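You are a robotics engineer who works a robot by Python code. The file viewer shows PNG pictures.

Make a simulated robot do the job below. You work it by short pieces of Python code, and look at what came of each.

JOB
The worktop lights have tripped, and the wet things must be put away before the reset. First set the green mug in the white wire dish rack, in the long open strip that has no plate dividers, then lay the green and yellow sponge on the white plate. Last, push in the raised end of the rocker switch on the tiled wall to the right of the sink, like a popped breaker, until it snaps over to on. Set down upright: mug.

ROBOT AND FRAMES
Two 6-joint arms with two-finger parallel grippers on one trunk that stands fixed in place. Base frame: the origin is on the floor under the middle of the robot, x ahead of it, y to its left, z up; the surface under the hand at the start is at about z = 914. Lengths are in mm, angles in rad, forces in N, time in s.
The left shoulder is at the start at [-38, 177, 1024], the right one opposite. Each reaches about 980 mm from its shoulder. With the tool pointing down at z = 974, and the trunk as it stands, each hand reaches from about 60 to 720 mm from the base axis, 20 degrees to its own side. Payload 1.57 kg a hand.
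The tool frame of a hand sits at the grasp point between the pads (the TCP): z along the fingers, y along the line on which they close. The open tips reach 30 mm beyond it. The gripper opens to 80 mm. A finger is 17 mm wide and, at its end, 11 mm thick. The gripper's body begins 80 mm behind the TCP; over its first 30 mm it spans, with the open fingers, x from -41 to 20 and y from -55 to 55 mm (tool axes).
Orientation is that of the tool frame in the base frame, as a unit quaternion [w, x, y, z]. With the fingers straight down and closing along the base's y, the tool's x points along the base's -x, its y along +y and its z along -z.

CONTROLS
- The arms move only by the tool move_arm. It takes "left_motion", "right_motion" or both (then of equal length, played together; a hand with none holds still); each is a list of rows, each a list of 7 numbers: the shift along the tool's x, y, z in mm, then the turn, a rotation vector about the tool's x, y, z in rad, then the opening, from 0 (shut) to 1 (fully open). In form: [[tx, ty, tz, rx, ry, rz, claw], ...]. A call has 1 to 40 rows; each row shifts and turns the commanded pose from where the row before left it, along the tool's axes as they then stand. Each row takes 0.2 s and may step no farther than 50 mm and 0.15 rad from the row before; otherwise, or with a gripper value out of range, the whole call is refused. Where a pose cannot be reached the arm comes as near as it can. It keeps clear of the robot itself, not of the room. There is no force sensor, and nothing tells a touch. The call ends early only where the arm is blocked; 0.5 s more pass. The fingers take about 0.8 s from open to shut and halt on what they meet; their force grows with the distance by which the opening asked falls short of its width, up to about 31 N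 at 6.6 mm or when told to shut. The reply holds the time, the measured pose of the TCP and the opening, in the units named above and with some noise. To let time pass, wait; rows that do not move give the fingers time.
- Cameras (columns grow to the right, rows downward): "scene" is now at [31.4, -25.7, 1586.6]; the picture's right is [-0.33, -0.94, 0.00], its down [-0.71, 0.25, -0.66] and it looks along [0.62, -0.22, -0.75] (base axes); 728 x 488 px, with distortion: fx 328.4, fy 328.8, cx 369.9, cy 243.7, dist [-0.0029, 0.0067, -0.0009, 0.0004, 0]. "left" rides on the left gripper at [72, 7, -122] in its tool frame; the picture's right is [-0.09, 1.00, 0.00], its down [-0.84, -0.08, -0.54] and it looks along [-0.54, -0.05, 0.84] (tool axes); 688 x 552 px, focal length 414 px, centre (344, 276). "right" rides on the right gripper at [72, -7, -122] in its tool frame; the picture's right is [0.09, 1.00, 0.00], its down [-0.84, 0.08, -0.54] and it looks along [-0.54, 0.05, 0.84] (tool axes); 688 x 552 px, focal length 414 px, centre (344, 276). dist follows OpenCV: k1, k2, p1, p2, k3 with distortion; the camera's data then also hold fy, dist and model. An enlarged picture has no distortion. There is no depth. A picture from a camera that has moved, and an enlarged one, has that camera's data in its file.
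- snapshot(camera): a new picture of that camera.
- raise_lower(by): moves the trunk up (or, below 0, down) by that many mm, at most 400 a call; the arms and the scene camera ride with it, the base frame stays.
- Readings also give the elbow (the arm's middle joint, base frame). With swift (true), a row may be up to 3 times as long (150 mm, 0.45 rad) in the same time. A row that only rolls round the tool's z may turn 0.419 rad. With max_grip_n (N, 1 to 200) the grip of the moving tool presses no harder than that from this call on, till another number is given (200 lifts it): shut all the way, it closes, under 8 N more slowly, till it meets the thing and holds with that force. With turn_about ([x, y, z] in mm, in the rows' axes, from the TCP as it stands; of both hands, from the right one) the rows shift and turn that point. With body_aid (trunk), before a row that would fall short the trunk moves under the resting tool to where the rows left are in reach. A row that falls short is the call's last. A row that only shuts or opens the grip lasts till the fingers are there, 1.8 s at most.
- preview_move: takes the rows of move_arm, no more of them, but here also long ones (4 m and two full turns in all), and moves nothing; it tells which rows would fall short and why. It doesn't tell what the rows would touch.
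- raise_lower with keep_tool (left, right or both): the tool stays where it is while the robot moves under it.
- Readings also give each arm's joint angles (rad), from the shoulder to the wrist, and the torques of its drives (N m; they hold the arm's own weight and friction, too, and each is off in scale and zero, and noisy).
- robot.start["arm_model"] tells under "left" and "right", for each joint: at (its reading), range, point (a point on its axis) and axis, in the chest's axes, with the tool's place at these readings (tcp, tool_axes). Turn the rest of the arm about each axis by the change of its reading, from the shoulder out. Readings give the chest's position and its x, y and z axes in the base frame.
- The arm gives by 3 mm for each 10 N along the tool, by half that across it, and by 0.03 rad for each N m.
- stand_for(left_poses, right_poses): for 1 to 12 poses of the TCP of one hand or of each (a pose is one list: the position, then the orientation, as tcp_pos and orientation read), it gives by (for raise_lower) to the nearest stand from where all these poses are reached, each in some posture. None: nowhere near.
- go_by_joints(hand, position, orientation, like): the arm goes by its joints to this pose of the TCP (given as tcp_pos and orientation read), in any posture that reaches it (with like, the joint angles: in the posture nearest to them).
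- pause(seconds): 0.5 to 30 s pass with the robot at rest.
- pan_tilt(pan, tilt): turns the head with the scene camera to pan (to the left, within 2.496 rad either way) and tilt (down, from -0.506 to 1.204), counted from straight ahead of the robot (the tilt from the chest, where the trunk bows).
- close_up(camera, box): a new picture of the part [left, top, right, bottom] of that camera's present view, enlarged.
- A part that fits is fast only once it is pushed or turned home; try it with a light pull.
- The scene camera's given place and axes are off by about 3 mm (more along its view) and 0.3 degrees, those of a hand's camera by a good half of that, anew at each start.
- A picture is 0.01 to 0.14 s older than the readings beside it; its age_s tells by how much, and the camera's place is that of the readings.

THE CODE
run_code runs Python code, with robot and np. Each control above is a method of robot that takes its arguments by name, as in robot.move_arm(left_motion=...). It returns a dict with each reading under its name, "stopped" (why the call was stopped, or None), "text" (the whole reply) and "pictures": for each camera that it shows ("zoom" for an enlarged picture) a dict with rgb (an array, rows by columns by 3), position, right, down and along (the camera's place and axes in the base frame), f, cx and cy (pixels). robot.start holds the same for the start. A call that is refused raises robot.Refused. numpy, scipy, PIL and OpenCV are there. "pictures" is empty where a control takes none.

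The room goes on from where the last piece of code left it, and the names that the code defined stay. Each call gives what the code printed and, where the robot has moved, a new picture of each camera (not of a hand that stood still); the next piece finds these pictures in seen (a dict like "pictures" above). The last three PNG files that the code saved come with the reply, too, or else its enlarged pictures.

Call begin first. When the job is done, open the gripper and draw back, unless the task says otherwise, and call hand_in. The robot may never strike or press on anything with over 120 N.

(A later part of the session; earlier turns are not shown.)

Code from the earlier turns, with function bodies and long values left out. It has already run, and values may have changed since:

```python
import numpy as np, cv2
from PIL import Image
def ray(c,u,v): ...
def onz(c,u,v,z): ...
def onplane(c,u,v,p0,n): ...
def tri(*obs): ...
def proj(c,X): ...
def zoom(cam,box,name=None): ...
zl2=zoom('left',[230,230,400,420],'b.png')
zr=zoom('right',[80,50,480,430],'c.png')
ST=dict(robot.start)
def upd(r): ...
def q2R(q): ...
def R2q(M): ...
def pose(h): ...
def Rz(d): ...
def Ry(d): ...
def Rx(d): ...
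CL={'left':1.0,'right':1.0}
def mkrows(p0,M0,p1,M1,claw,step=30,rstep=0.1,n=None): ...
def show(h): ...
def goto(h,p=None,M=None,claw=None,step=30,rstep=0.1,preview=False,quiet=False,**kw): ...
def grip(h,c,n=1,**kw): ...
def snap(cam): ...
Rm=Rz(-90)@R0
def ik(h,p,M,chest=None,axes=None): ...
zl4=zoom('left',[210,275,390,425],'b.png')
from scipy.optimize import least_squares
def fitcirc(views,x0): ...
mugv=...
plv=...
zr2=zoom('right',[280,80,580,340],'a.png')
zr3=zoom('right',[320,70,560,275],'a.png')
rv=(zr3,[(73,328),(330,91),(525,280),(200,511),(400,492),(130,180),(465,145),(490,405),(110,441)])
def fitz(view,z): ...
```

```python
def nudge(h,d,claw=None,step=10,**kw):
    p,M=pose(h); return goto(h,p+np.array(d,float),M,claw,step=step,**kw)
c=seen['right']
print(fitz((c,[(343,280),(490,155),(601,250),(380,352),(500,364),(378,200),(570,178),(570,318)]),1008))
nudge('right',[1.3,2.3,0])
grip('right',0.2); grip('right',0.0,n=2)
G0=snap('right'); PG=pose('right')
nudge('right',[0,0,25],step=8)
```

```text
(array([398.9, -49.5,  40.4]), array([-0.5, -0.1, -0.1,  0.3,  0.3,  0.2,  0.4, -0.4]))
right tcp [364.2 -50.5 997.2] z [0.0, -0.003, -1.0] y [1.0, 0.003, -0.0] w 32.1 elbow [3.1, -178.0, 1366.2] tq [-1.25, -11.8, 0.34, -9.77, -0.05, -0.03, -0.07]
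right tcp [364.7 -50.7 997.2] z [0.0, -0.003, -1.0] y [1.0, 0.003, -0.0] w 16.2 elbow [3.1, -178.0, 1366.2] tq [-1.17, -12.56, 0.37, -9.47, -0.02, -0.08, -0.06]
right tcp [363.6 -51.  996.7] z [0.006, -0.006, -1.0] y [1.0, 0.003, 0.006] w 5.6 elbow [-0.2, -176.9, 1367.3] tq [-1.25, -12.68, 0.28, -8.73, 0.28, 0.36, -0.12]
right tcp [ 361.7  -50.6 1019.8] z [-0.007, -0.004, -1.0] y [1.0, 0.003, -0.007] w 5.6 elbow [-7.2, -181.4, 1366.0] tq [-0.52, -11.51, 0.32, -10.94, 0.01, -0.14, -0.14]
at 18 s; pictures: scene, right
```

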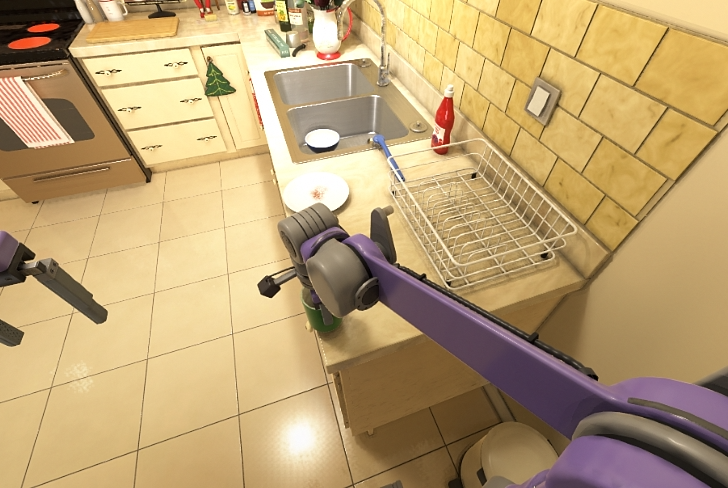

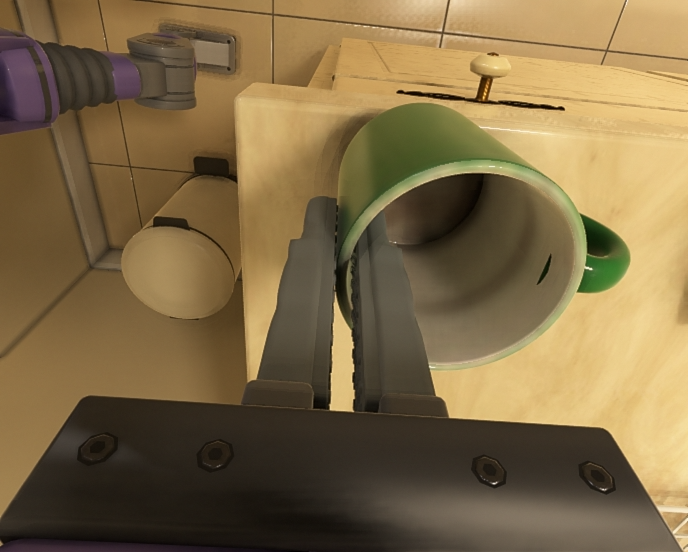

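```python
G1=seen['right']
goto('right',[362,-60,1165],Rm,step=15)
G2=snap('right')
Image.fromarray(np.hstack([G0['rgb'][80:400,300:660],G2['rgb'][80:400,300:660]])).save('a.png')
for p in [[400,-400,1165],[430,-566,1160],[449,-566,1140],[449,-566,1150]]: print(p,ik('right',p,Rm))
goto('right',[425,-566,1165],Rm,preview=True)
```

```text
right tcp [ 360.8  -58.5 1164.3] z [0.008, 0.0, -1.0] y [1.0, 0.003, 0.008] w 5.6 elbow [-33.8, -184.9, 1367.8] tq [-1.13, -10.67, 0.38, -11.6, -0.09, -0.16, -0.05]
[400, -400, 1165] {'q1': np.float64(0.513), 'q2': np.float64(0.133), 'q4': np.float64(1.36), 'dl': np.float64(1.227), 'q5': np.float64(0.054), 'q6': np.float64(1.476), 'D': 540}
[430, -566, 1160] {'q1': np.float64(0.74), 'q2': np.float64(0.561), 'q4': np.float64(1.202), 'dl': np.float64(0.642), 'q5': np.float64(0.074), 'q6': np.float64(1.49), 'D': 626}
[449, -566, 1140] {'q1': np.float64(0.716), 'q2': np.float64(0.603), 'q4': np.float64(1.235), 'dl': np.float64(0.632), 'q5': np.float64(0.072), 'q6': np.float64(1.489), 'D': 627}
[449, -566, 1150] {'q1': np.float64(0.717), 'q2': np.float64(0.617), 'q4': np.float64(1.193), 'dl': np.float64(0.576), 'q5': np.float64(0.072), 'q6': np.float64(1.489), 'D': 633}
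every row is in reach
at 20 s; pictures: scene, right, a.png
```

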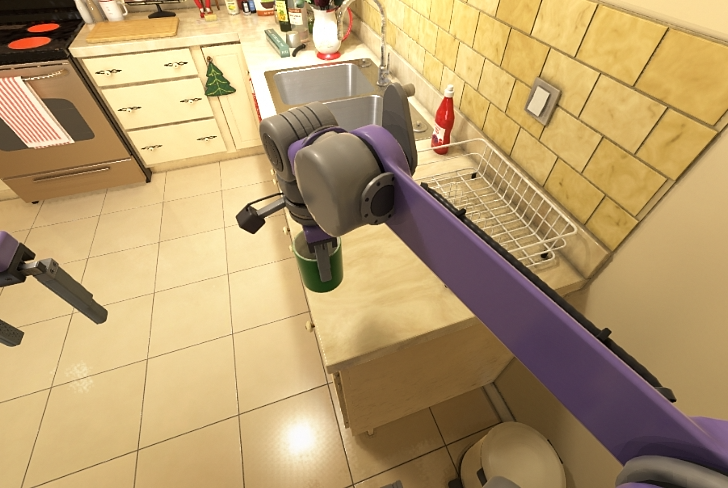

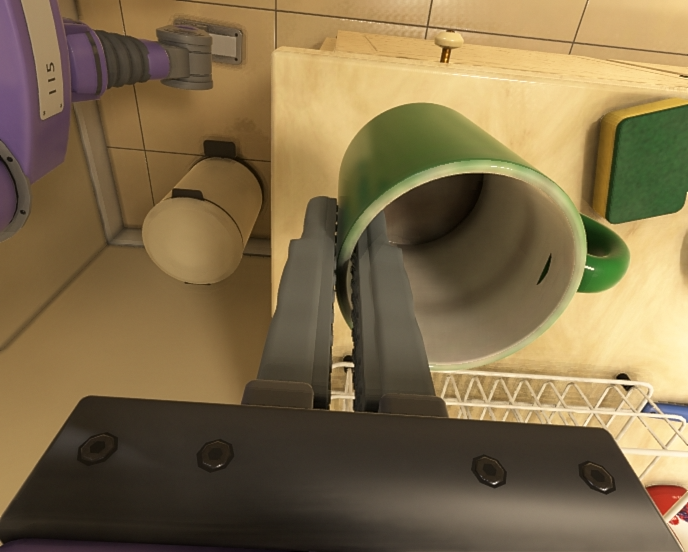

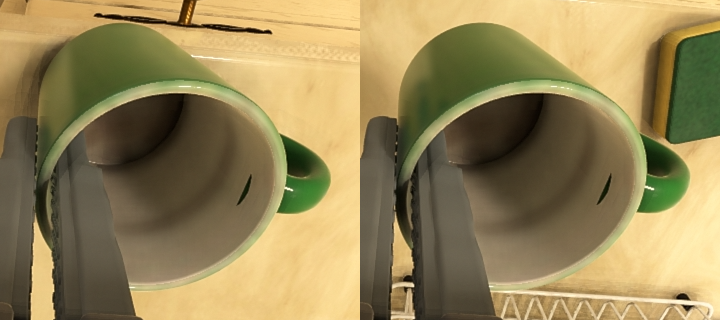

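```python
goto('right',[425,-564,1165],Rm,step=25)
goto('right',[449,-564,1125],Rm,step=15)
```

```text
right tcp [ 424.9 -564.  1166.3] z [0.003, 0.003, -1.0] y [1.0, 0.003, 0.003] w 5.6 elbow [124.9, -297.7, 1303.7] tq [0.59, -22.46, 0.34, -10.65, 0.02, -0.26, -0.07]
right tcp [ 449.8 -565.9 1124.5] z [-0.001, 0.001, -1.0] y [1.0, -0.007, -0.001] w 5.6 elbow [135.3, -300.4, 1291.5] tq [1.22, -23.64, 0.37, -11.21, 0.1, -0.24, -0.12]
at 26 s; pictures: scene, right
```

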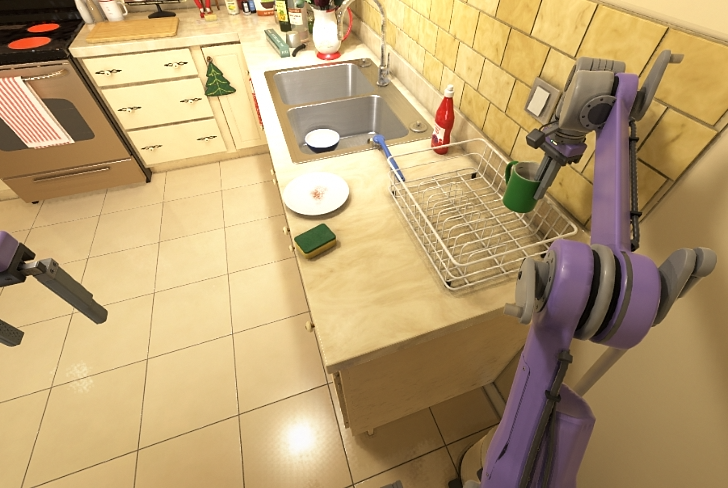

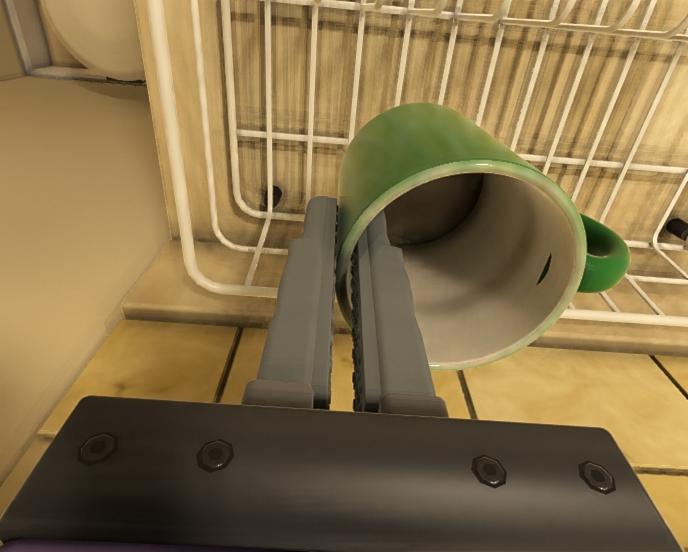

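```python
R3v=seen['right']
print('w1',tri((R3v,269,135.5),(zr2,137,249),(zr,256,83)))
print('w2',tri((R3v,310.5,139),(zr2,199,254),(zr,258,121)))
print('w8',tri((R3v,550,160),(zr2,557,289)),'w9',tri((R3v,588,163),(zr2,613,294)))
goto('right',[449,-565,1035],Rm,step=12)
zoom('scene',[440,130,600,290],'a.png')
```

```text
w1 (array([ 394.7, -576.5,  933.4]), [0.1, 0.3, 0.5])
w2 (array([ 425.3, -578.1,  928. ]), [0.3, 0.8, 0.5])
w8 (array([ 604.1, -574.5,  940.3]), [0.3, 0.3]) w9 (array([ 631.4, -573.5,  942.8]), [0.5, 0.5])
right tcp [ 447.  -564.7 1035.1] z [0.0, 0.0, -1.0] y [1.0, 0.0, 0.0] w 5.6 elbow [130.8, -296.8, 1298.3] tq [1.27, -23.47, 0.4, -11.19, 0.08, -0.14, -0.13]
at 28 s; pictures: scene, right, a.png
```

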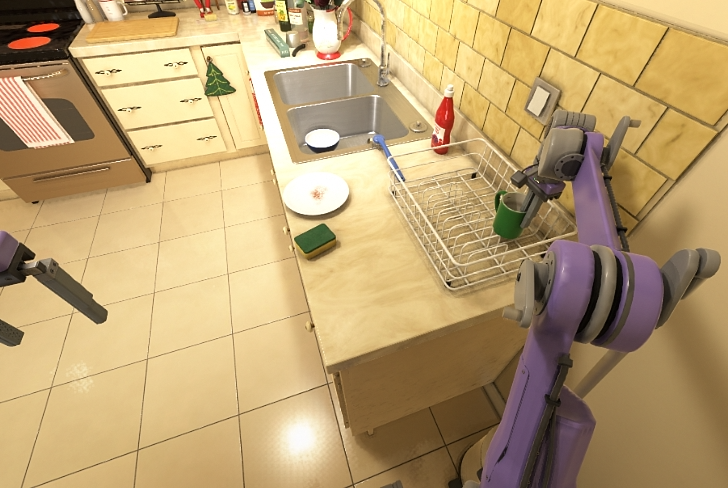

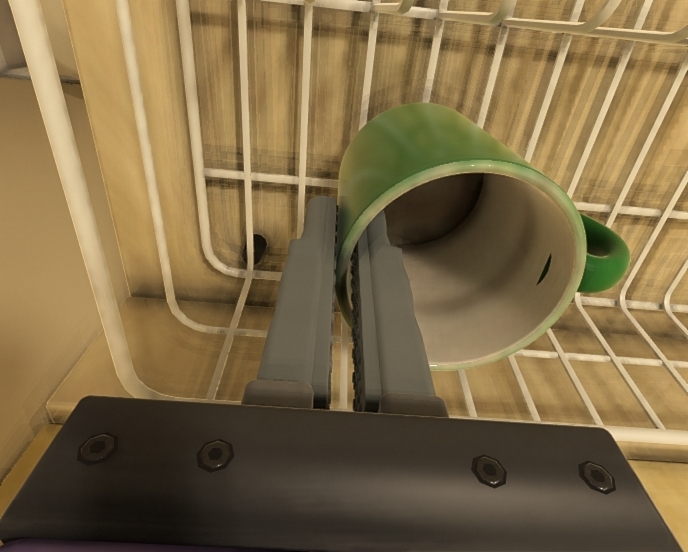

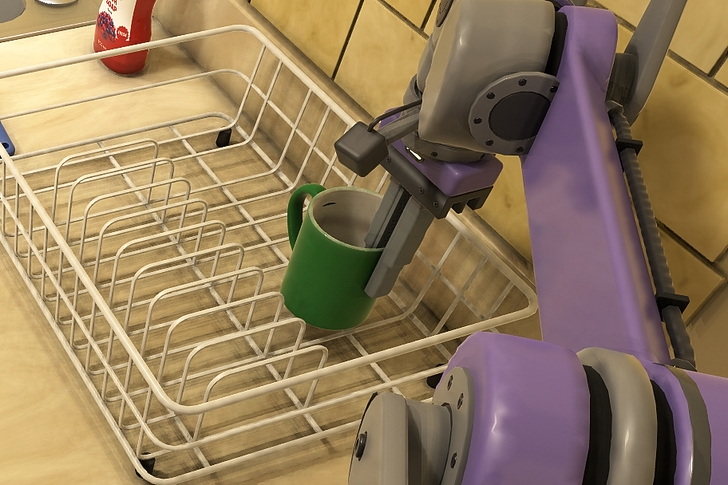

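```python
R4v=seen['right']
print('w1',tri((R4v,247,176),(R3v,269,135.5),(zr2,137,249),(zr,256,83)))
print('w2',tri((R4v,302,180),(R3v,310.5,139),(zr2,199,254),(zr,258,121)))
print([onz(R4v,*p,934) for p in [(247,176),(302,180),(372,50),(434,55),(494,60)]])
def creep(h,d,n,stop=None):
    for i in range(n):
        p,M=pose(h)
        r=upd(robot.move_arm(**{h+'_motion':[[*map(float,M.T@np.array(d,float)),0,0,0,CL[h]]]}))
        print(i,np.array(r[h+'_tcp_pos']),r[h+'_joint torques'],r[h+'_grip_width'],r['stopped'])
        if r['stopped'] or (stop and stop(r)): break
nudge('right',[1.5,0,-8],step=4)
creep('right',[0,0,-2],7,stop=lambda r: r['right_joint torques'][3]>-9.3)
```

```text
w1 (array([ 394.4, -576. ,  935.2]), [0.6, 0.6, 0.3, 0.5])
w2 (array([ 424.8, -577.5,  930.2]), [0.8, 0.5, 1.0, 0.6])
[array([ 393.6, -576.8,  934. ]), array([ 424.2, -576.1,  934. ]), array([ 454.8, -508.8,  934. ]), array([ 484.6, -508. ,  934. ]), array([ 513.8, -507.4,  934. ])]
right tcp [ 449.  -566.  1026.5] z [-0.001, -0.001, -1.0] y [1.0, -0.0, -0.001] w 5.6 elbow [132.3, -297.4, 1294.0] tq [0.34, -22.63, 0.41, -11.21, 0.12, -0.19, -0.06]
0 [ 449.2 -565.  1026.1] [0.91, -22.81, 0.32, -11.39, 0.07, -0.13, -0.09] 5.6 None
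1 [ 449.5 -565.7 1023.3] [0.71, -23.49, 0.36, -11.16, 0.0, -0.19, -0.06] 5.6 None
2 [ 450.5 -565.  1022.3] [0.99, -22.9, 0.4, -10.49, 0.14, -0.18, -0.14] 5.6 None
3 [ 449.1 -563.6 1021. ] [0.65, -22.25, 0.44, -9.5, 0.03, 0.26, -0.15] 5.6 None
4 [ 448.7 -563.6 1020.6] [-0.01, -21.34, 0.34, -8.34, 0.12, 0.2, -0.17] 5.6 None
at 32 s; pictures: scene, right
```

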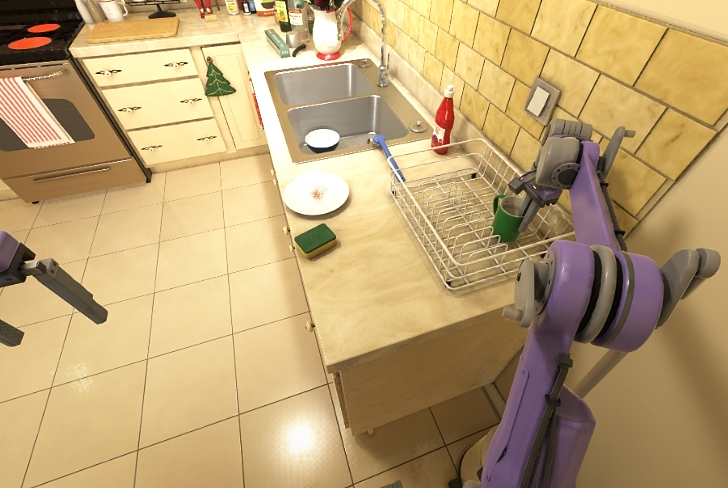

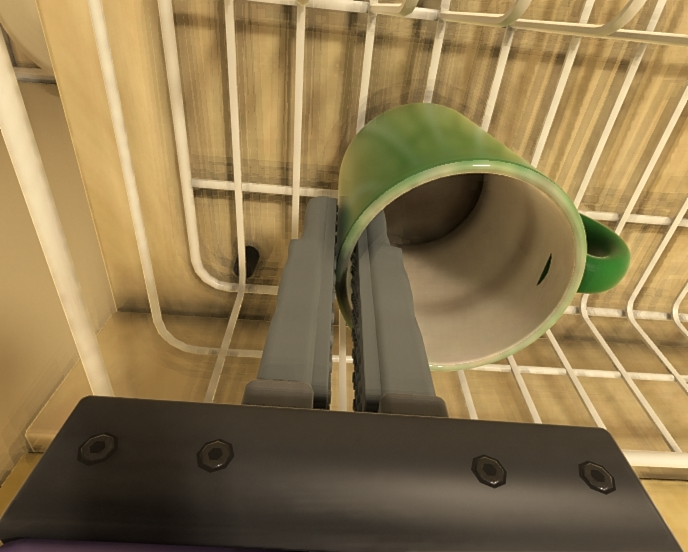

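```python
grip('right',0.15); grip('right',0.35,n=2)
zoom('scene',[450,150,570,270],'a.png')
```

```text
right tcp [ 448.9 -565.2 1016.6] z [0.0, -0.003, -1.0] y [1.0, 0.0, 0.0] w 11.7 elbow [136.8, -296.9, 1294.2] tq [0.35, -22.3, 0.39, -10.7, -0.07, 0.0, -0.05]
right tcp [ 448.6 -564.9 1017. ] z [-0.001, -0.004, -1.0] y [1.0, -0.0, -0.001] w 27.7 elbow [135.2, -295.9, 1297.5] tq [0.72, -22.53, 0.37, -10.37, -0.01, -0.07, -0.09]
at 34 s; pictures: scene, right, a.png
```

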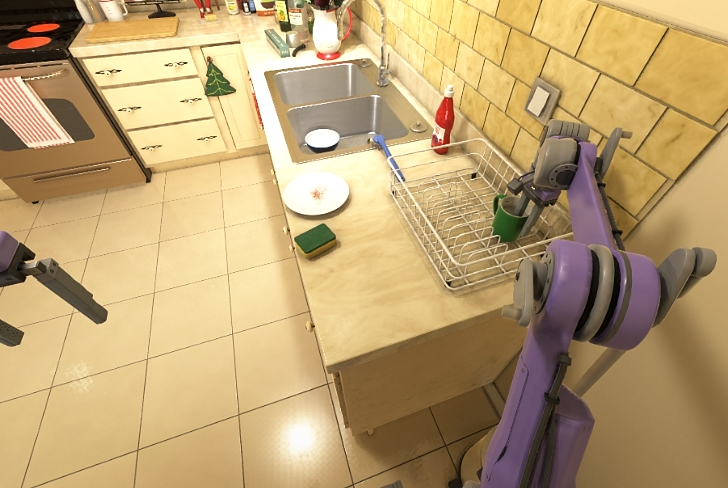

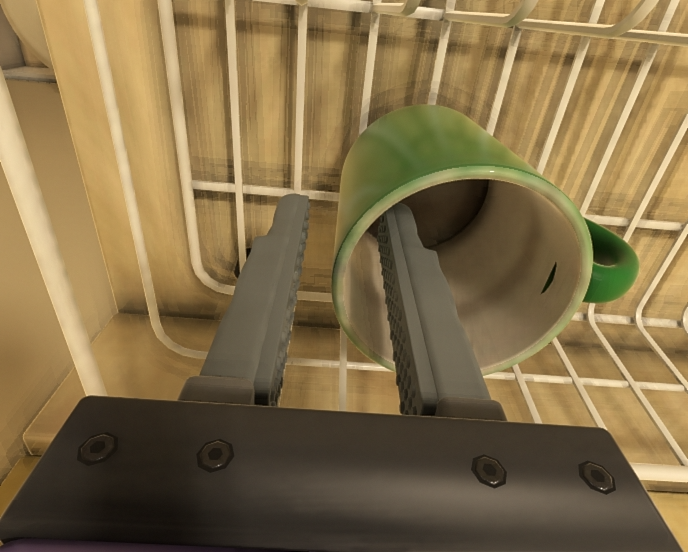

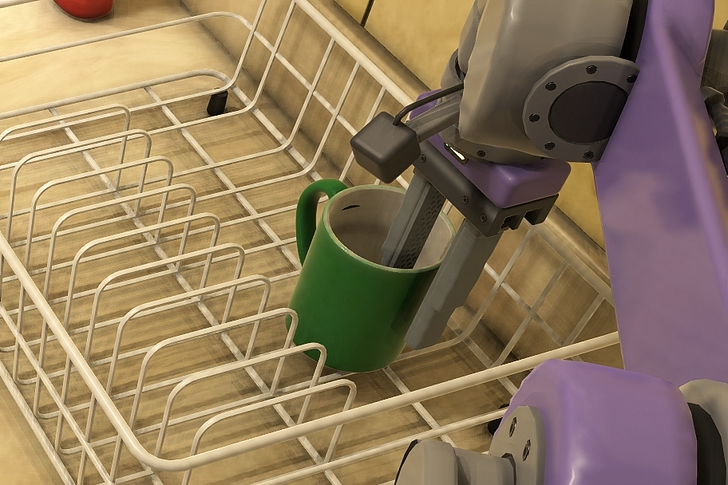

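```python
goto('right',[449,-565,1120],Rm,step=15)
goto('right',[440,-400,1170],Rm,step=25)
def lean(yaw,th):
    # fingers lean toward horizontal direction yaw by th, camera on the upper side
    t=np.radians(th); z=np.array([np.sin(t),0,-np.cos(t)]); x=np.array([np.cos(t),0,np.sin(t)])
    return Rz(yaw)@np.column_stack([x,np.cross(z,x),z])
for th in (25,30,35,40,45):
    print(th,'pick',ik('right',[624,-77,948],lean(-72.5,th)))
    for z in (955,1010): print('   place',z,ik('right',[800,-120,z],lean(-18,th)))
```

```text
right tcp [ 450.1 -563.8 1119.4] z [-0.001, -0.004, -1.0] y [1.0, -0.0, -0.001] w 27.7 elbow [134.3, -297.1, 1295.9] tq [0.52, -22.03, 0.4, -10.43, -0.02, -0.1, -0.06]
right tcp [ 438.4 -399.9 1172.2] z [0.004, -0.001, -1.0] y [1.0, -0.001, 0.004] w 27.7 elbow [69.0, -213.9, 1348.2] tq [0.05, -17.22, 0.4, -10.16, 0.07, 0.02, -0.08]
25 pick {'q1': np.float64(-0.296), 'q2': np.float64(0.75), 'q4': np.float64(1.758), 'dl': np.float64(1.008), 'q5': np.float64(-0.47), 'q6': np.float64(1.473), 'D': 578}
   place 955 ('out', 11)
   place 1010 ('out', 24)
30 pick {'q1': np.float64(-0.321), 'q2': np.float64(0.76), 'q4': np.float64(1.781), 'dl': np.float64(1.021), 'q5': np.float64(-0.56), 'q6': np.float64(1.49), 'D': 576}
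   place 955 {'q1': np.float64(-0.125), 'q2': np.float64(1.124), 'q4': np.float64(1.404), 'dl': np.float64(0.28), 'q5': np.float64(-0.27), 'q6': np.float64(0.997), 'D': 654}
   place 1010 ('out', 7)
35 pick {'q1': np.float64(-0.346), 'q2': np.float64(0.773), 'q4': np.float64(1.806), 'dl': np.float64(1.033), 'q5': np.float64(-0.649), 'q6': np.float64(1.511), 'D': 574}
   place 955 {'q1': np.float64(-0.135), 'q2': np.float64(1.016), 'q4': np.float64(1.544), 'dl': np.float64(0.528), 'q5': np.float64(-0.332), 'q6': np.float64(0.925), 'D': 637}
   place 1010 {'q1': np.float64(-0.136), 'q2': np.float64(1.019), 'q4': np.float64(1.368), 'dl': np.float64(0.349), 'q5': np.float64(-0.333), 'q6': np.float64(0.925), 'D': 650}
40 pick {'q1': np.float64(-0.369), 'q2': np.float64(0.79), 'q4': np.float64(1.832), 'dl': np.float64(1.042), 'q5': np.float64(-0.736), 'q6': np.float64(1.535), 'D': 573}
   place 955 {'q1': np.float64(-0.144), 'q2': np.float64(0.955), 'q4': np.float64(1.642), 'dl': np.float64(0.687), 'q5': np.float64(-0.402), 'q6': np.float64(0.856), 'D': 622}
   place 1010 {'q1': np.float64(-0.145), 'q2': np.float64(0.926), 'q4': np.float64(1.494), 'dl': np.float64(0.568), 'q5': np.float64(-0.403), 'q6': np.float64(0.857), 'D': 634}
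45 pick {'q1': np.float64(-0.389), 'q2': np.float64(0.81), 'q4': np.float64(1.86), 'dl': np.float64(1.05), 'q5': np.float64(-0.823), 'q6': np.float64(1.56), 'D': 571}
   place 955 {'q1': np.float64(-0.153), 'q2': np.float64(0.914), 'q4': np.float64(1.723), 'dl': np.float64(0.809), 'q5': np.float64(-0.482), 'q6': np.float64(0.791), 'D': 607}
   place 1010 {'q1': np.float64(-0.154), 'q2': np.float64(0.87), 'q4': np.float64(1.587), 'dl': np.float64(0.717), 'q5': np.float64(-0.483), 'q6': np.float64(0.791), 'D': 618}
at 37 s; pictures: scene, right
```

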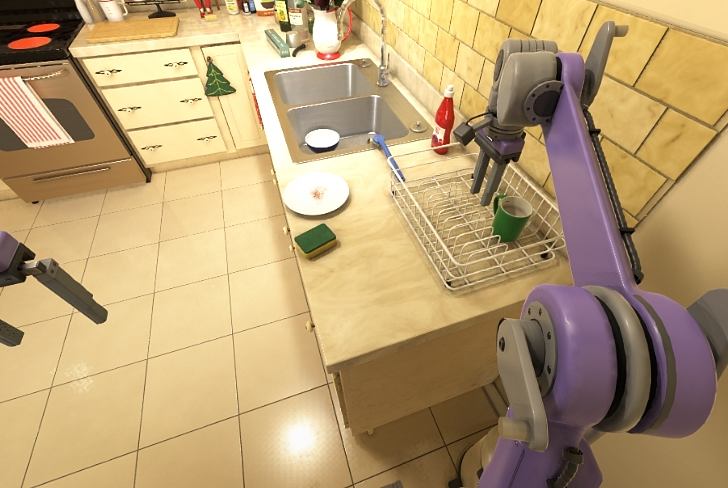

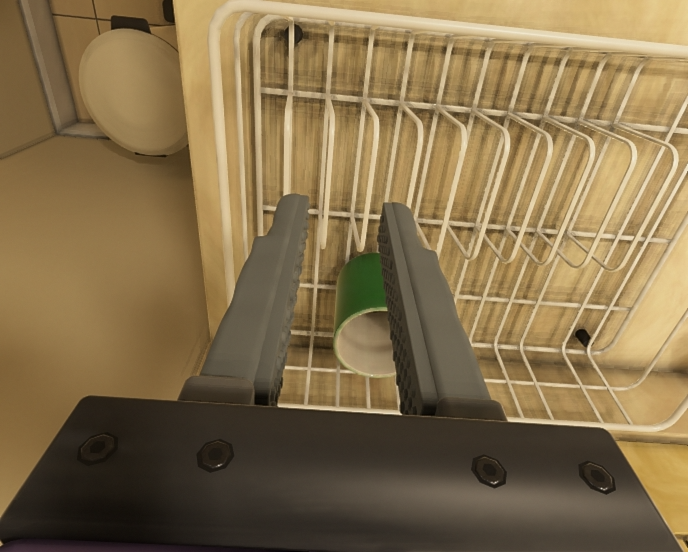

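```python
for th in (38,40,42):
    for z in (948,1000,1040): print(th,z,'pick',ik('right',[624,-77,z],lean(107.5,th)))
    for z in (955,1000): print('   place',z,ik('right',[808,-123,z],lean(24,th)))
Ms=lean(107.5,40)
goto('right',[560,-130,1110],Ms,claw=1.0,preview=True)
```

```text
38 948 pick {'q1': np.float64(0.043), 'q2': np.float64(0.924), 'q4': np.float64(1.675), 'dl': np.float64(0.751), 'q5': np.float64(0.627), 'q6': np.float64(1.695), 'D': 614}
38 1000 pick {'q1': np.float64(0.044), 'q2': np.float64(0.89), 'q4': np.float64(1.541), 'dl': np.float64(0.651), 'q5': np.float64(0.627), 'q6': np.float64(1.695), 'D': 625}
38 1040 pick {'q1': np.float64(0.044), 'q2': np.float64(0.886), 'q4': np.float64(1.419), 'dl': np.float64(0.532), 'q5': np.float64(0.627), 'q6': np.float64(1.695), 'D': 637}
   place 955 {'q1': np.float64(0.003), 'q2': np.float64(1.008), 'q4': np.float64(1.572), 'dl': np.float64(0.564), 'q5': np.float64(0.336), 'q6': np.float64(0.871), 'D': 634}
   place 1000 {'q1': np.float64(0.003), 'q2': np.float64(0.996), 'q4': np.float64(1.442), 'dl': np.float64(0.446), 'q5': np.float64(0.336), 'q6': np.float64(0.871), 'D': 644}
40 948 pick {'q1': np.float64(0.051), 'q2': np.float64(0.938), 'q4': np.float64(1.679), 'dl': np.float64(0.741), 'q5': np.float64(0.659), 'q6': np.float64(1.711), 'D': 615}
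40 1000 pick {'q1': np.float64(0.052), 'q2': np.float64(0.902), 'q4': np.float64(1.546), 'dl': np.float64(0.644), 'q5': np.float64(0.659), 'q6': np.float64(1.712), 'D': 626}
40 1040 pick {'q1': np.float64(0.052), 'q2': np.float64(0.897), 'q4': np.float64(1.424), 'dl': np.float64(0.527), 'q5': np.float64(0.659), 'q6': np.float64(1.712), 'D': 637}
   place 955 {'q1': np.float64(0.006), 'q2': np.float64(0.983), 'q4': np.float64(1.612), 'dl': np.float64(0.629), 'q5': np.float64(0.364), 'q6': np.float64(0.843), 'D': 628}
   place 1000 {'q1': np.float64(0.006), 'q2': np.float64(0.962), 'q4': np.float64(1.49), 'dl': np.float64(0.528), 'q5': np.float64(0.364), 'q6': np.float64(0.843), 'D': 637}
42 948 pick {'q1': np.float64(0.059), 'q2': np.float64(0.951), 'q4': np.float64(1.682), 'dl': np.float64(0.731), 'q5': np.float64(0.692), 'q6': np.float64(1.728), 'D': 616}
42 1000 pick {'q1': np.float64(0.06), 'q2': np.float64(0.914), 'q4': np.float64(1.551), 'dl': np.float64(0.637), 'q5': np.float64(0.692), 'q6': np.float64(1.728), 'D': 627}
42 1040 pick {'q1': np.float64(0.06), 'q2': np.float64(0.908), 'q4': np.float64(1.43), 'dl': np.float64(0.522), 'q5': np.float64(0.692), 'q6': np.float64(1.729), 'D': 638}
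   place 955 {'q1': np.float64(0.009), 'q2': np.float64(0.962), 'q4': np.float64(1.648), 'dl': np.float64(0.686), 'q5': np.float64(0.393), 'q6': np.float64(0.815), 'D': 622}
   place 1000 {'q1': np.float64(0.009), 'q2': np.float64(0.934), 'q4': np.float64(1.531), 'dl': np.float64(0.597), 'q5': np.float64(0.393), 'q6': np.float64(0.815), 'D': 631}
every row is in reach
at 37 s; pictures: scene
```

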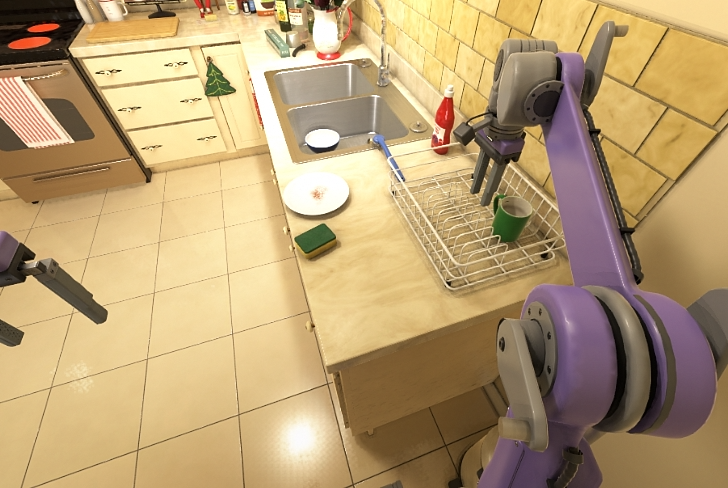

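```python
goto('right',[560,-130,1110],Ms,claw=1.0)
goto('right',[624,-80,1030],Ms,step=20)
print(ST['right_joint angles'])
```

```text
right tcp [ 558.8 -130.7 1109.5] z [-0.206, 0.619, -0.758] y [0.951, 0.309, -0.006] w 80.0 elbow [191.4, -207.9, 1281.6] tq [-0.05, -23.54, 0.39, -10.5, 0.64, 0.14, -0.04]
right tcp [ 627.   -80.9 1029.8] z [-0.19, 0.609, -0.77] y [0.954, 0.299, 0.001] w 80.0 elbow [251.5, -191.6, 1205.5] tq [-0.65, -27.32, 0.36, -9.96, 0.59, 0.06, -0.06]
[0.056, 0.908, 0.0, 1.449, 0.654, 1.712, 1.222]
at 41 s; pictures: scene, right
```

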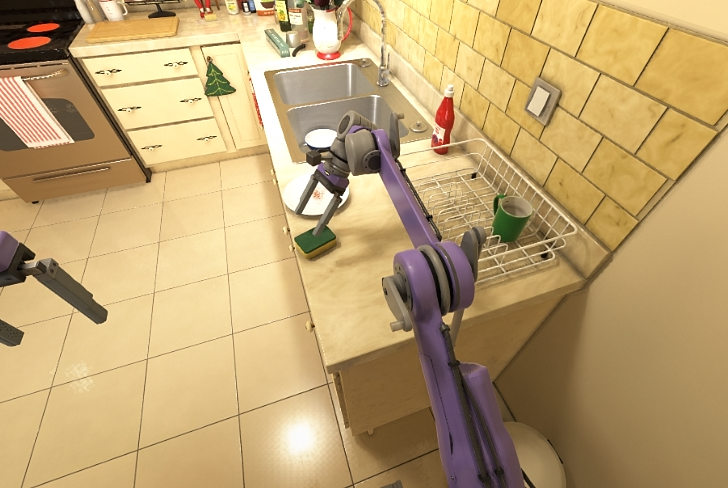

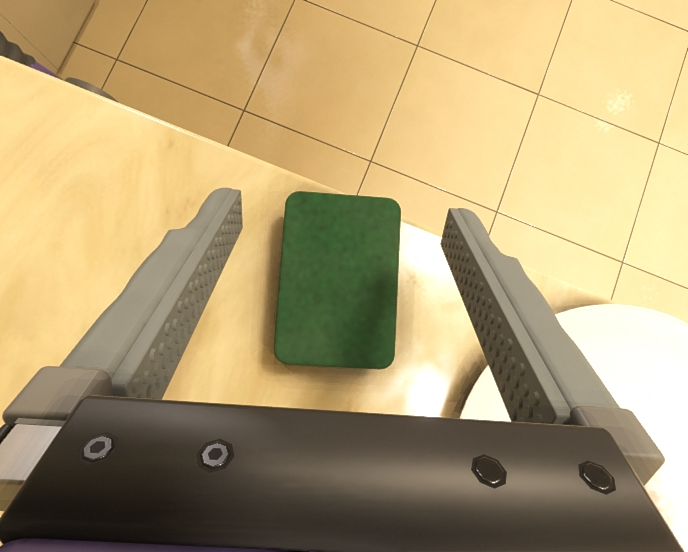

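```python
R5v=seen['right']
for n,a,b,c in [('near-left',(432,83),(228,85),(289,195)),('far-left',(472,175),(368,180),(398,201)),('far-right',(320,229),(212,327),(390,365)),('near-right',(270,142),(77,242),(279,361))]:
    print(n,tri((zl2,*a),(zl4,*b),(R5v,*c)))
E={k:onz(R5v,*p,944) for k,p in dict(n1=(284.5,215),n2=(275.5,345),f1=(400.5,220),f2=(394.5,350),l=(344,194.5),r=(335,366.5)).items()}
print(E)
dn=E['n1']-E['n2'];df=E['f1']-E['f2']
print(np.degrees(np.arctan2(dn[1],dn[0])),np.degrees(np.arctan2(df[1],df[0])))
u=np.array([np.cos(np.radians(107.5)),np.sin(np.radians(107.5)),0]); s=np.array([u[1],-u[0],0])
sn=(E['n1']+E['n2'])@s/2; sf=(E['f1']+E['f2'])@s/2
print('width',sf-sn,'len',(E['l']-E['r'])@u)
SC=s*(sn+sf)/2+u*((E['l']+E['r'])@u/2); print(SC)
plv2=[plv[0],plv[1],(R5v,[(555,315),(620,304),(687,322),(462,412),(485,370)])]
print('plate',fitcirc(plv2,[800,-120,930,90]))
```

```text
near-left (array([582.1, -42.8, 942.6]), [0.7, 0.3, 0.4])
far-left (array([639.5, -24.8, 944. ]), [1.4, 1.0, 1.8])
far-right (array([ 667.7, -111. ,  944.7]), [0.4, 1.0, 1.3])
near-right (array([ 611.8, -130.4,  940.9]), [0.8, 0.8, 0.6])
{'n1': array([584.5, -55.2, 944. ]), 'n2': array([ 607.5, -122.9,  944. ]), 'f1': array([645.8, -32.9, 944. ]), 'f2': array([ 668.3, -101.9,  944. ]), 'l': array([610.8, -31.5, 944. ]), 'r': array([ 641.4, -121.8,  944. ])}
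108.74505716850764 108.0647794499953
width 64.68840239518784 len 95.38032040609946
[626.  -76.7   0. ]
plate (array([ 816.5, -122.9,  934. ,   99.7]), array([ 0. , -1. ,  1.7, -0.7, -0.1,  0. ,  0.7, -0.9,  1.3, -0.4, -0.6,
        0.6,  1.9, -1.2, -1.4]))
at 41 s; pictures: none, as the robot has not moved
```

```python
Ms=lean(108.3,40)
u=np.array([np.cos(np.radians(108.3)),np.sin(np.radians(108.3)),0]); s=np.array([u[1],-u[0],0])
T=np.array([626,-76.7,0])-12*u
goto('right',T+[0,0,985],Ms,step=15)
print('err',(pose('right')[0]-T)@s)
goto('right',T+[0,0,949],Ms,step=8)
print('err',(pose('right')[0]-T)@s)
zoom('scene',[270,160,400,270],'a.png')
```

```text
right tcp [628.3 -88.2 985.9] z [-0.195, 0.608, -0.77] y [0.952, 0.306, 0.0] w 80.0 elbow [256.6, -194.0, 1199.1] tq [-0.18, -26.75, 0.39, -10.51, 0.46, 0.18, -0.12]
err -1.4272346450488083
right tcp [629.  -87.2 948.7] z [-0.207, 0.617, -0.76] y [0.949, 0.316, -0.002] w 80.0 elbow [260.6, -193.2, 1185.6] tq [-0.55, -27.37, 0.34, -9.75, 0.49, 0.14, -0.08]
err -0.4486443547320276
at 44 s; pictures: scene, right, a.png
```

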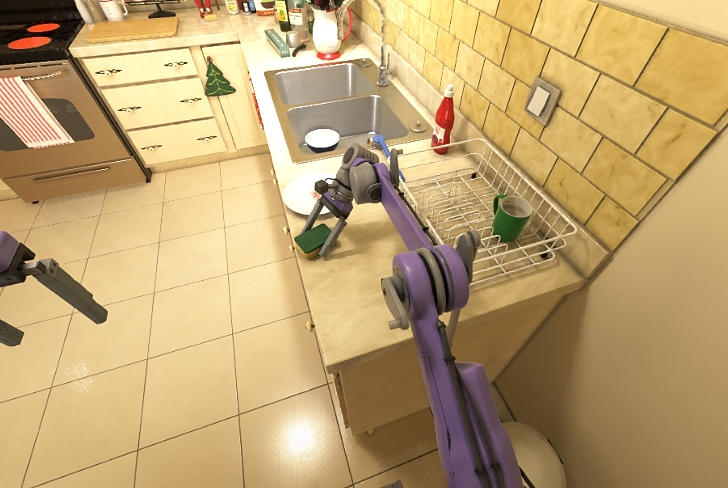

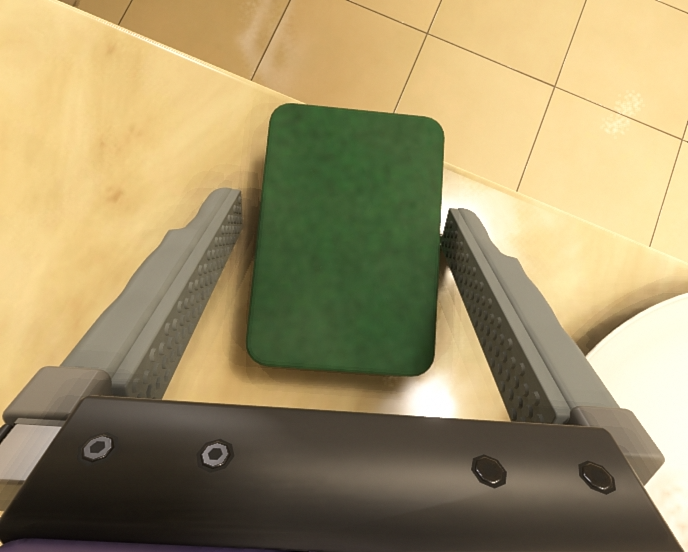

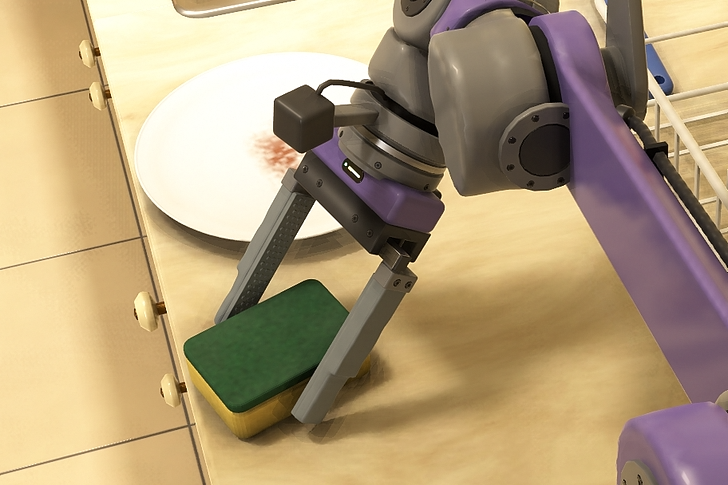

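```python
grip('right',0.0,max_grip_n=12)
grip('right',0.0)
PS=pose('right'); H0=snap('right')
nudge('right',[0,0,50],step=10)
zoom('scene',[270,160,400,270],'a.png')
```

```text
right tcp [628.9 -87.4 949.1] z [-0.21, 0.616, -0.759] y [0.947, 0.323, 0.0] w 41.8 elbow [263.0, -193.6, 1184.6] tq [-0.28, -27.25, 0.37, -9.64, 0.26, 0.09, -0.09]
right tcp [628.8 -87.4 948.8] z [-0.21, 0.616, -0.759] y [0.947, 0.323, 0.0] w 40.2 elbow [263.0, -193.6, 1184.6] tq [0.02, -26.79, 0.46, -9.1, 0.26, 0.06, -0.13]
right tcp [629.5 -87.8 998.9] z [-0.212, 0.613, -0.761] y [0.946, 0.324, -0.003] w 36.0 elbow [260.4, -195.8, 1193.8] tq [-0.31, -27.04, 0.31, -10.45, 0.65, 0.22, -0.11]
at 49 s; pictures: scene, right, a.png
```

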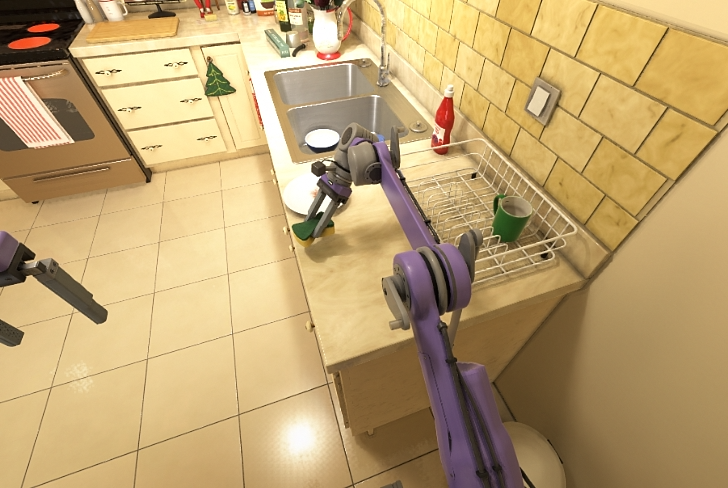

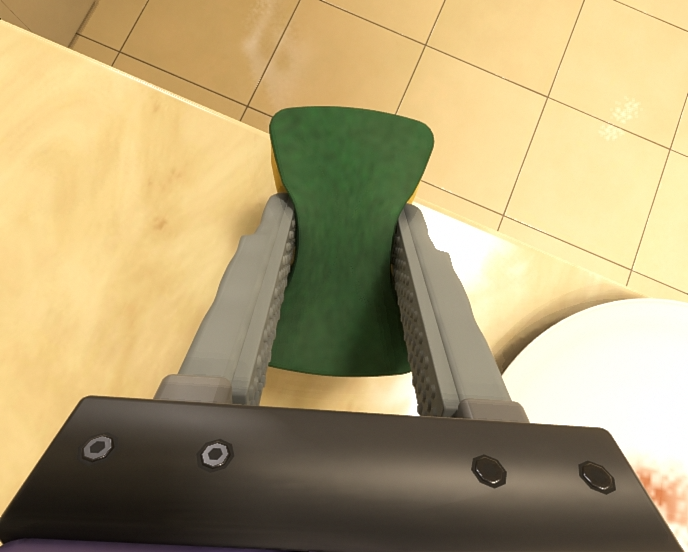

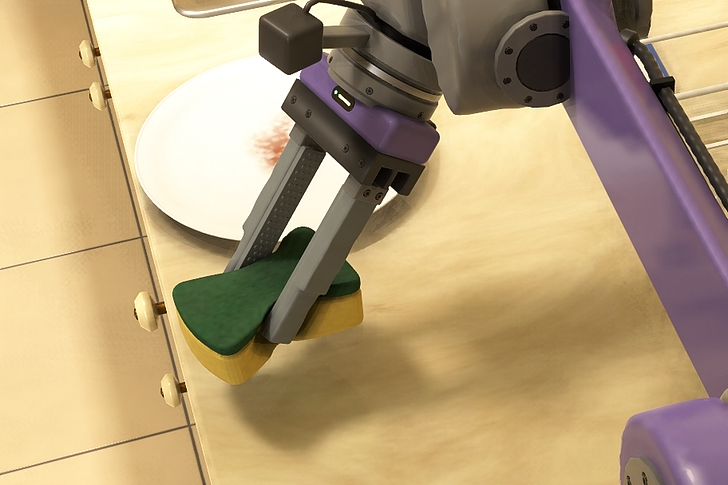

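```python
grip('right',0.6)
Mp=lean(24,40)
up=np.array([np.cos(np.radians(24)),np.sin(np.radians(24)),0])
TP=np.array([816.5,-123,0])-12*up
print(TP)
goto('right',TP+[0,0,995],Mp,preview=True)
```

```text
right tcp [629.6 -87.9 998.7] z [-0.212, 0.613, -0.761] y [0.946, 0.324, -0.003] w 49.6 elbow [260.4, -195.8, 1193.8] tq [-0.52, -27.33, 0.42, -10.15, 0.56, 0.19, -0.09]
[ 805.5 -127.9    0. ]
every row is in reach
at 50 s; pictures: scene, right
```

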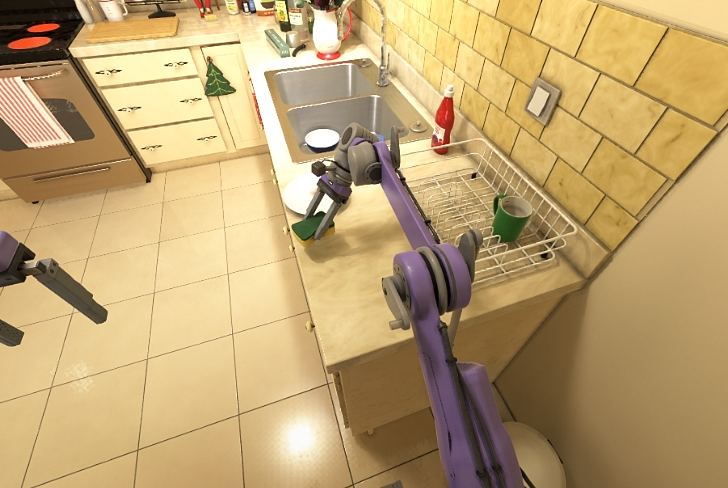

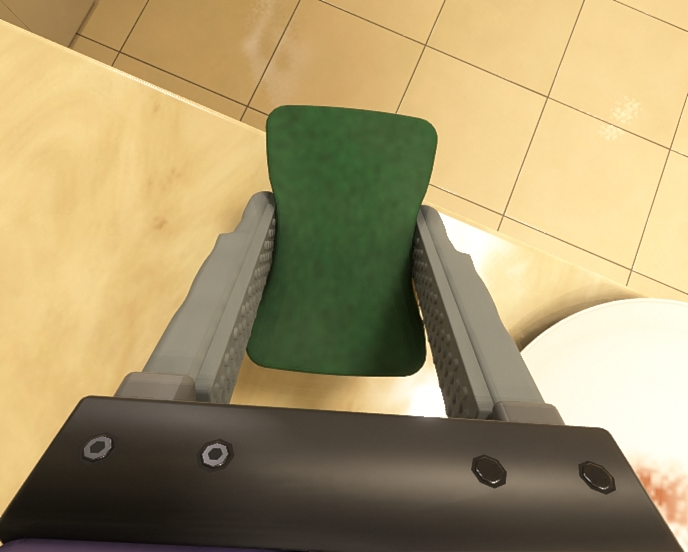

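```python
goto('right',TP+[0,0,995],Mp,step=15,rstep=0.08)
print(ST['right_joint angles'])
zoom('scene',[260,140,380,240],'a.png')
```

```text
right tcp [ 806.6 -126.6  993.6] z [0.59, 0.262, -0.764] y [0.403, -0.915, -0.003] w 49.6 elbow [259.6, -180.8, 1193.2] tq [-0.73, -28.61, 0.38, -10.9, 0.18, -0.75, -0.08]
[0.012, 0.949, 0.0, 1.522, 0.37, 0.843, 2.555]
at 54 s; pictures: scene, right, a.png
```

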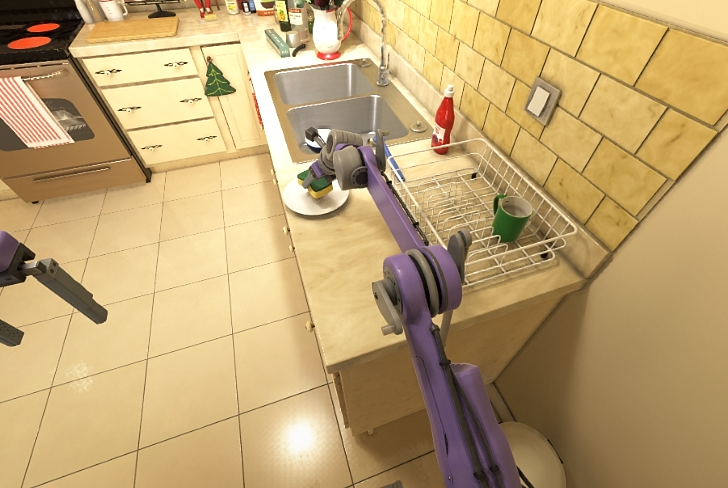

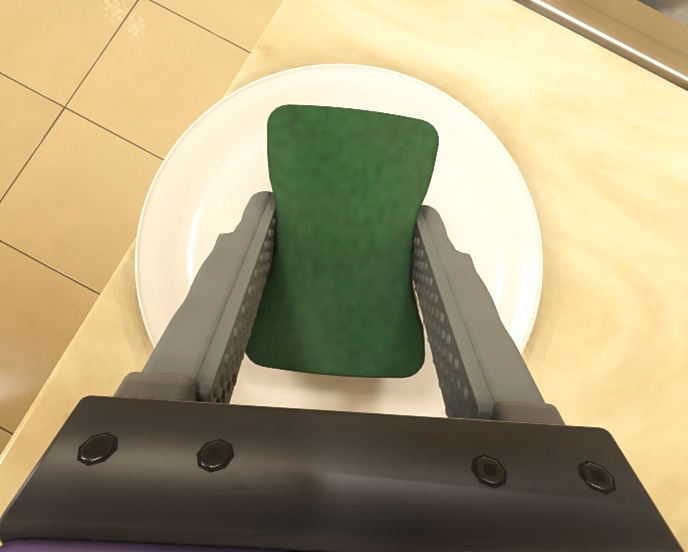

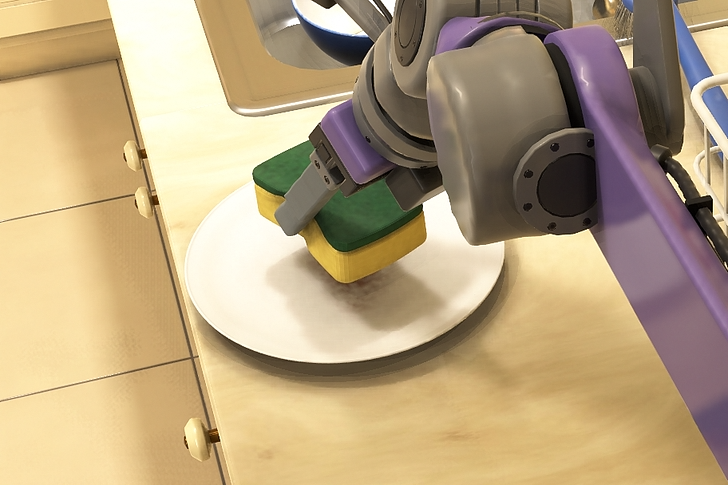

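```python
c=seen['right']
print(fitz((c,[(135,250),(335,63),(543,260),(200,112),(480,125),(155,345),(525,360)]),934))
print('stain',tri((zl2,332,396),(zl4,398,502)))
goto('right',TP+[0,0,966],Mp,step=8)
creep('right',[0,0,-2],5)
zoom('scene',[260,140,380,240],'a.png')
```

```text
(array([ 817.6, -125.3,  100.2]), array([-0. ,  0.3, -0.3,  1.6, -1.8, -1.5,  1.7]))
stain (array([ 816.5, -127. ,  915.8]), [3.3, 3.3])
right tcp [ 804.9 -128.9  965.1] z [0.59, 0.261, -0.764] y [0.404, -0.915, -0.0] w 49.6 elbow [262.9, -180.9, 1190.3] tq [-1.04, -28.42, 0.36, -10.93, 0.18, -0.68, -0.07]
0 [ 804.2 -129.4  964.2] [-0.34, -27.86, 0.32, -11.2, 0.27, -0.67, -0.11] 49.6 None
1 [ 806.1 -129.9  963.3] [-0.47, -28.01, 0.36, -11.14, 0.26, -0.7, -0.11] 49.6 None
2 [ 804.  -130.   960.2] [-0.69, -27.89, 0.41, -11.01, 0.25, -0.65, -0.11] 49.6 None
3 [ 804.3 -129.9  958.9] [-0.49, -27.95, 0.4, -10.92, 0.25, -0.66, -0.11] 49.6 None
4 [ 804.5 -129.9  958. ] [-0.34, -28.64, 0.32, -10.93, 0.27, -0.57, -0.13] 49.6 None
at 58 s; pictures: scene, right, a.png
```

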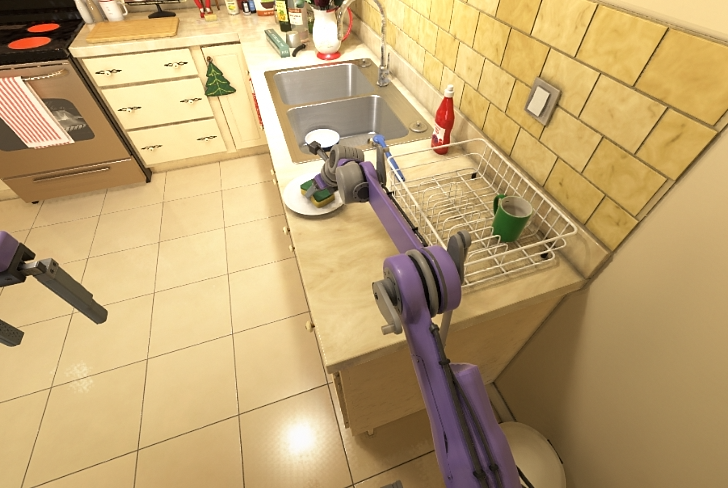

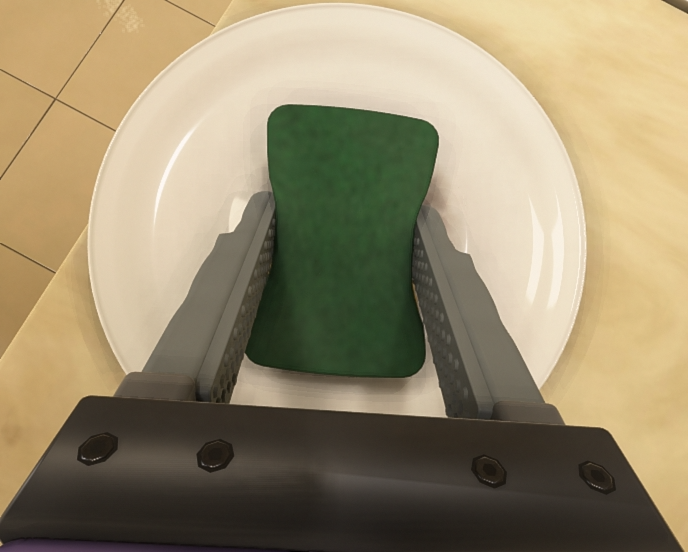

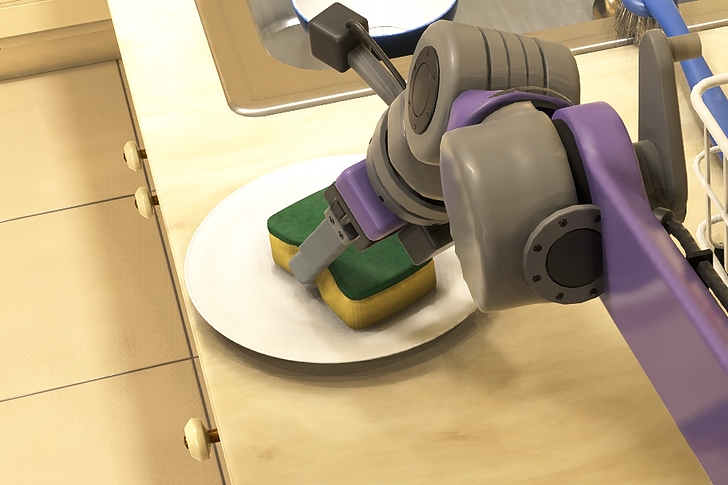

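```python
creep('right',[0,0,-1.5],2,stop=lambda r:r['right_joint torques'][3]>-10)
grip('right',0.8); grip('right',1.0,n=2)
zoom('scene',[260,140,380,240],'a.png')
```

```text
0 [ 805.4 -129.6  955.1] [-0.83, -28.17, 0.4, -10.82, 0.17, -0.63, -0.06] 49.5 None
1 [ 804.4 -130.7  954.5] [-0.53, -27.87, 0.4, -10.16, 0.21, -0.41, -0.13] 49.5 None
right tcp [ 806.  -129.9  954.4] z [0.592, 0.259, -0.763] y [0.403, -0.915, 0.002] w 63.9 elbow [262.8, -181.0, 1188.7] tq [-0.53, -28.02, 0.4, -11.11, 0.22, -0.64, -0.08]
right tcp [ 806.  -129.9  954.5] z [0.592, 0.259, -0.763] y [0.403, -0.915, 0.002] w 79.8 elbow [262.8, -181.0, 1188.7] tq [-0.62, -28.21, 0.4, -10.92, 0.24, -0.64, -0.08]
at 61 s; pictures: scene, right, a.png
```

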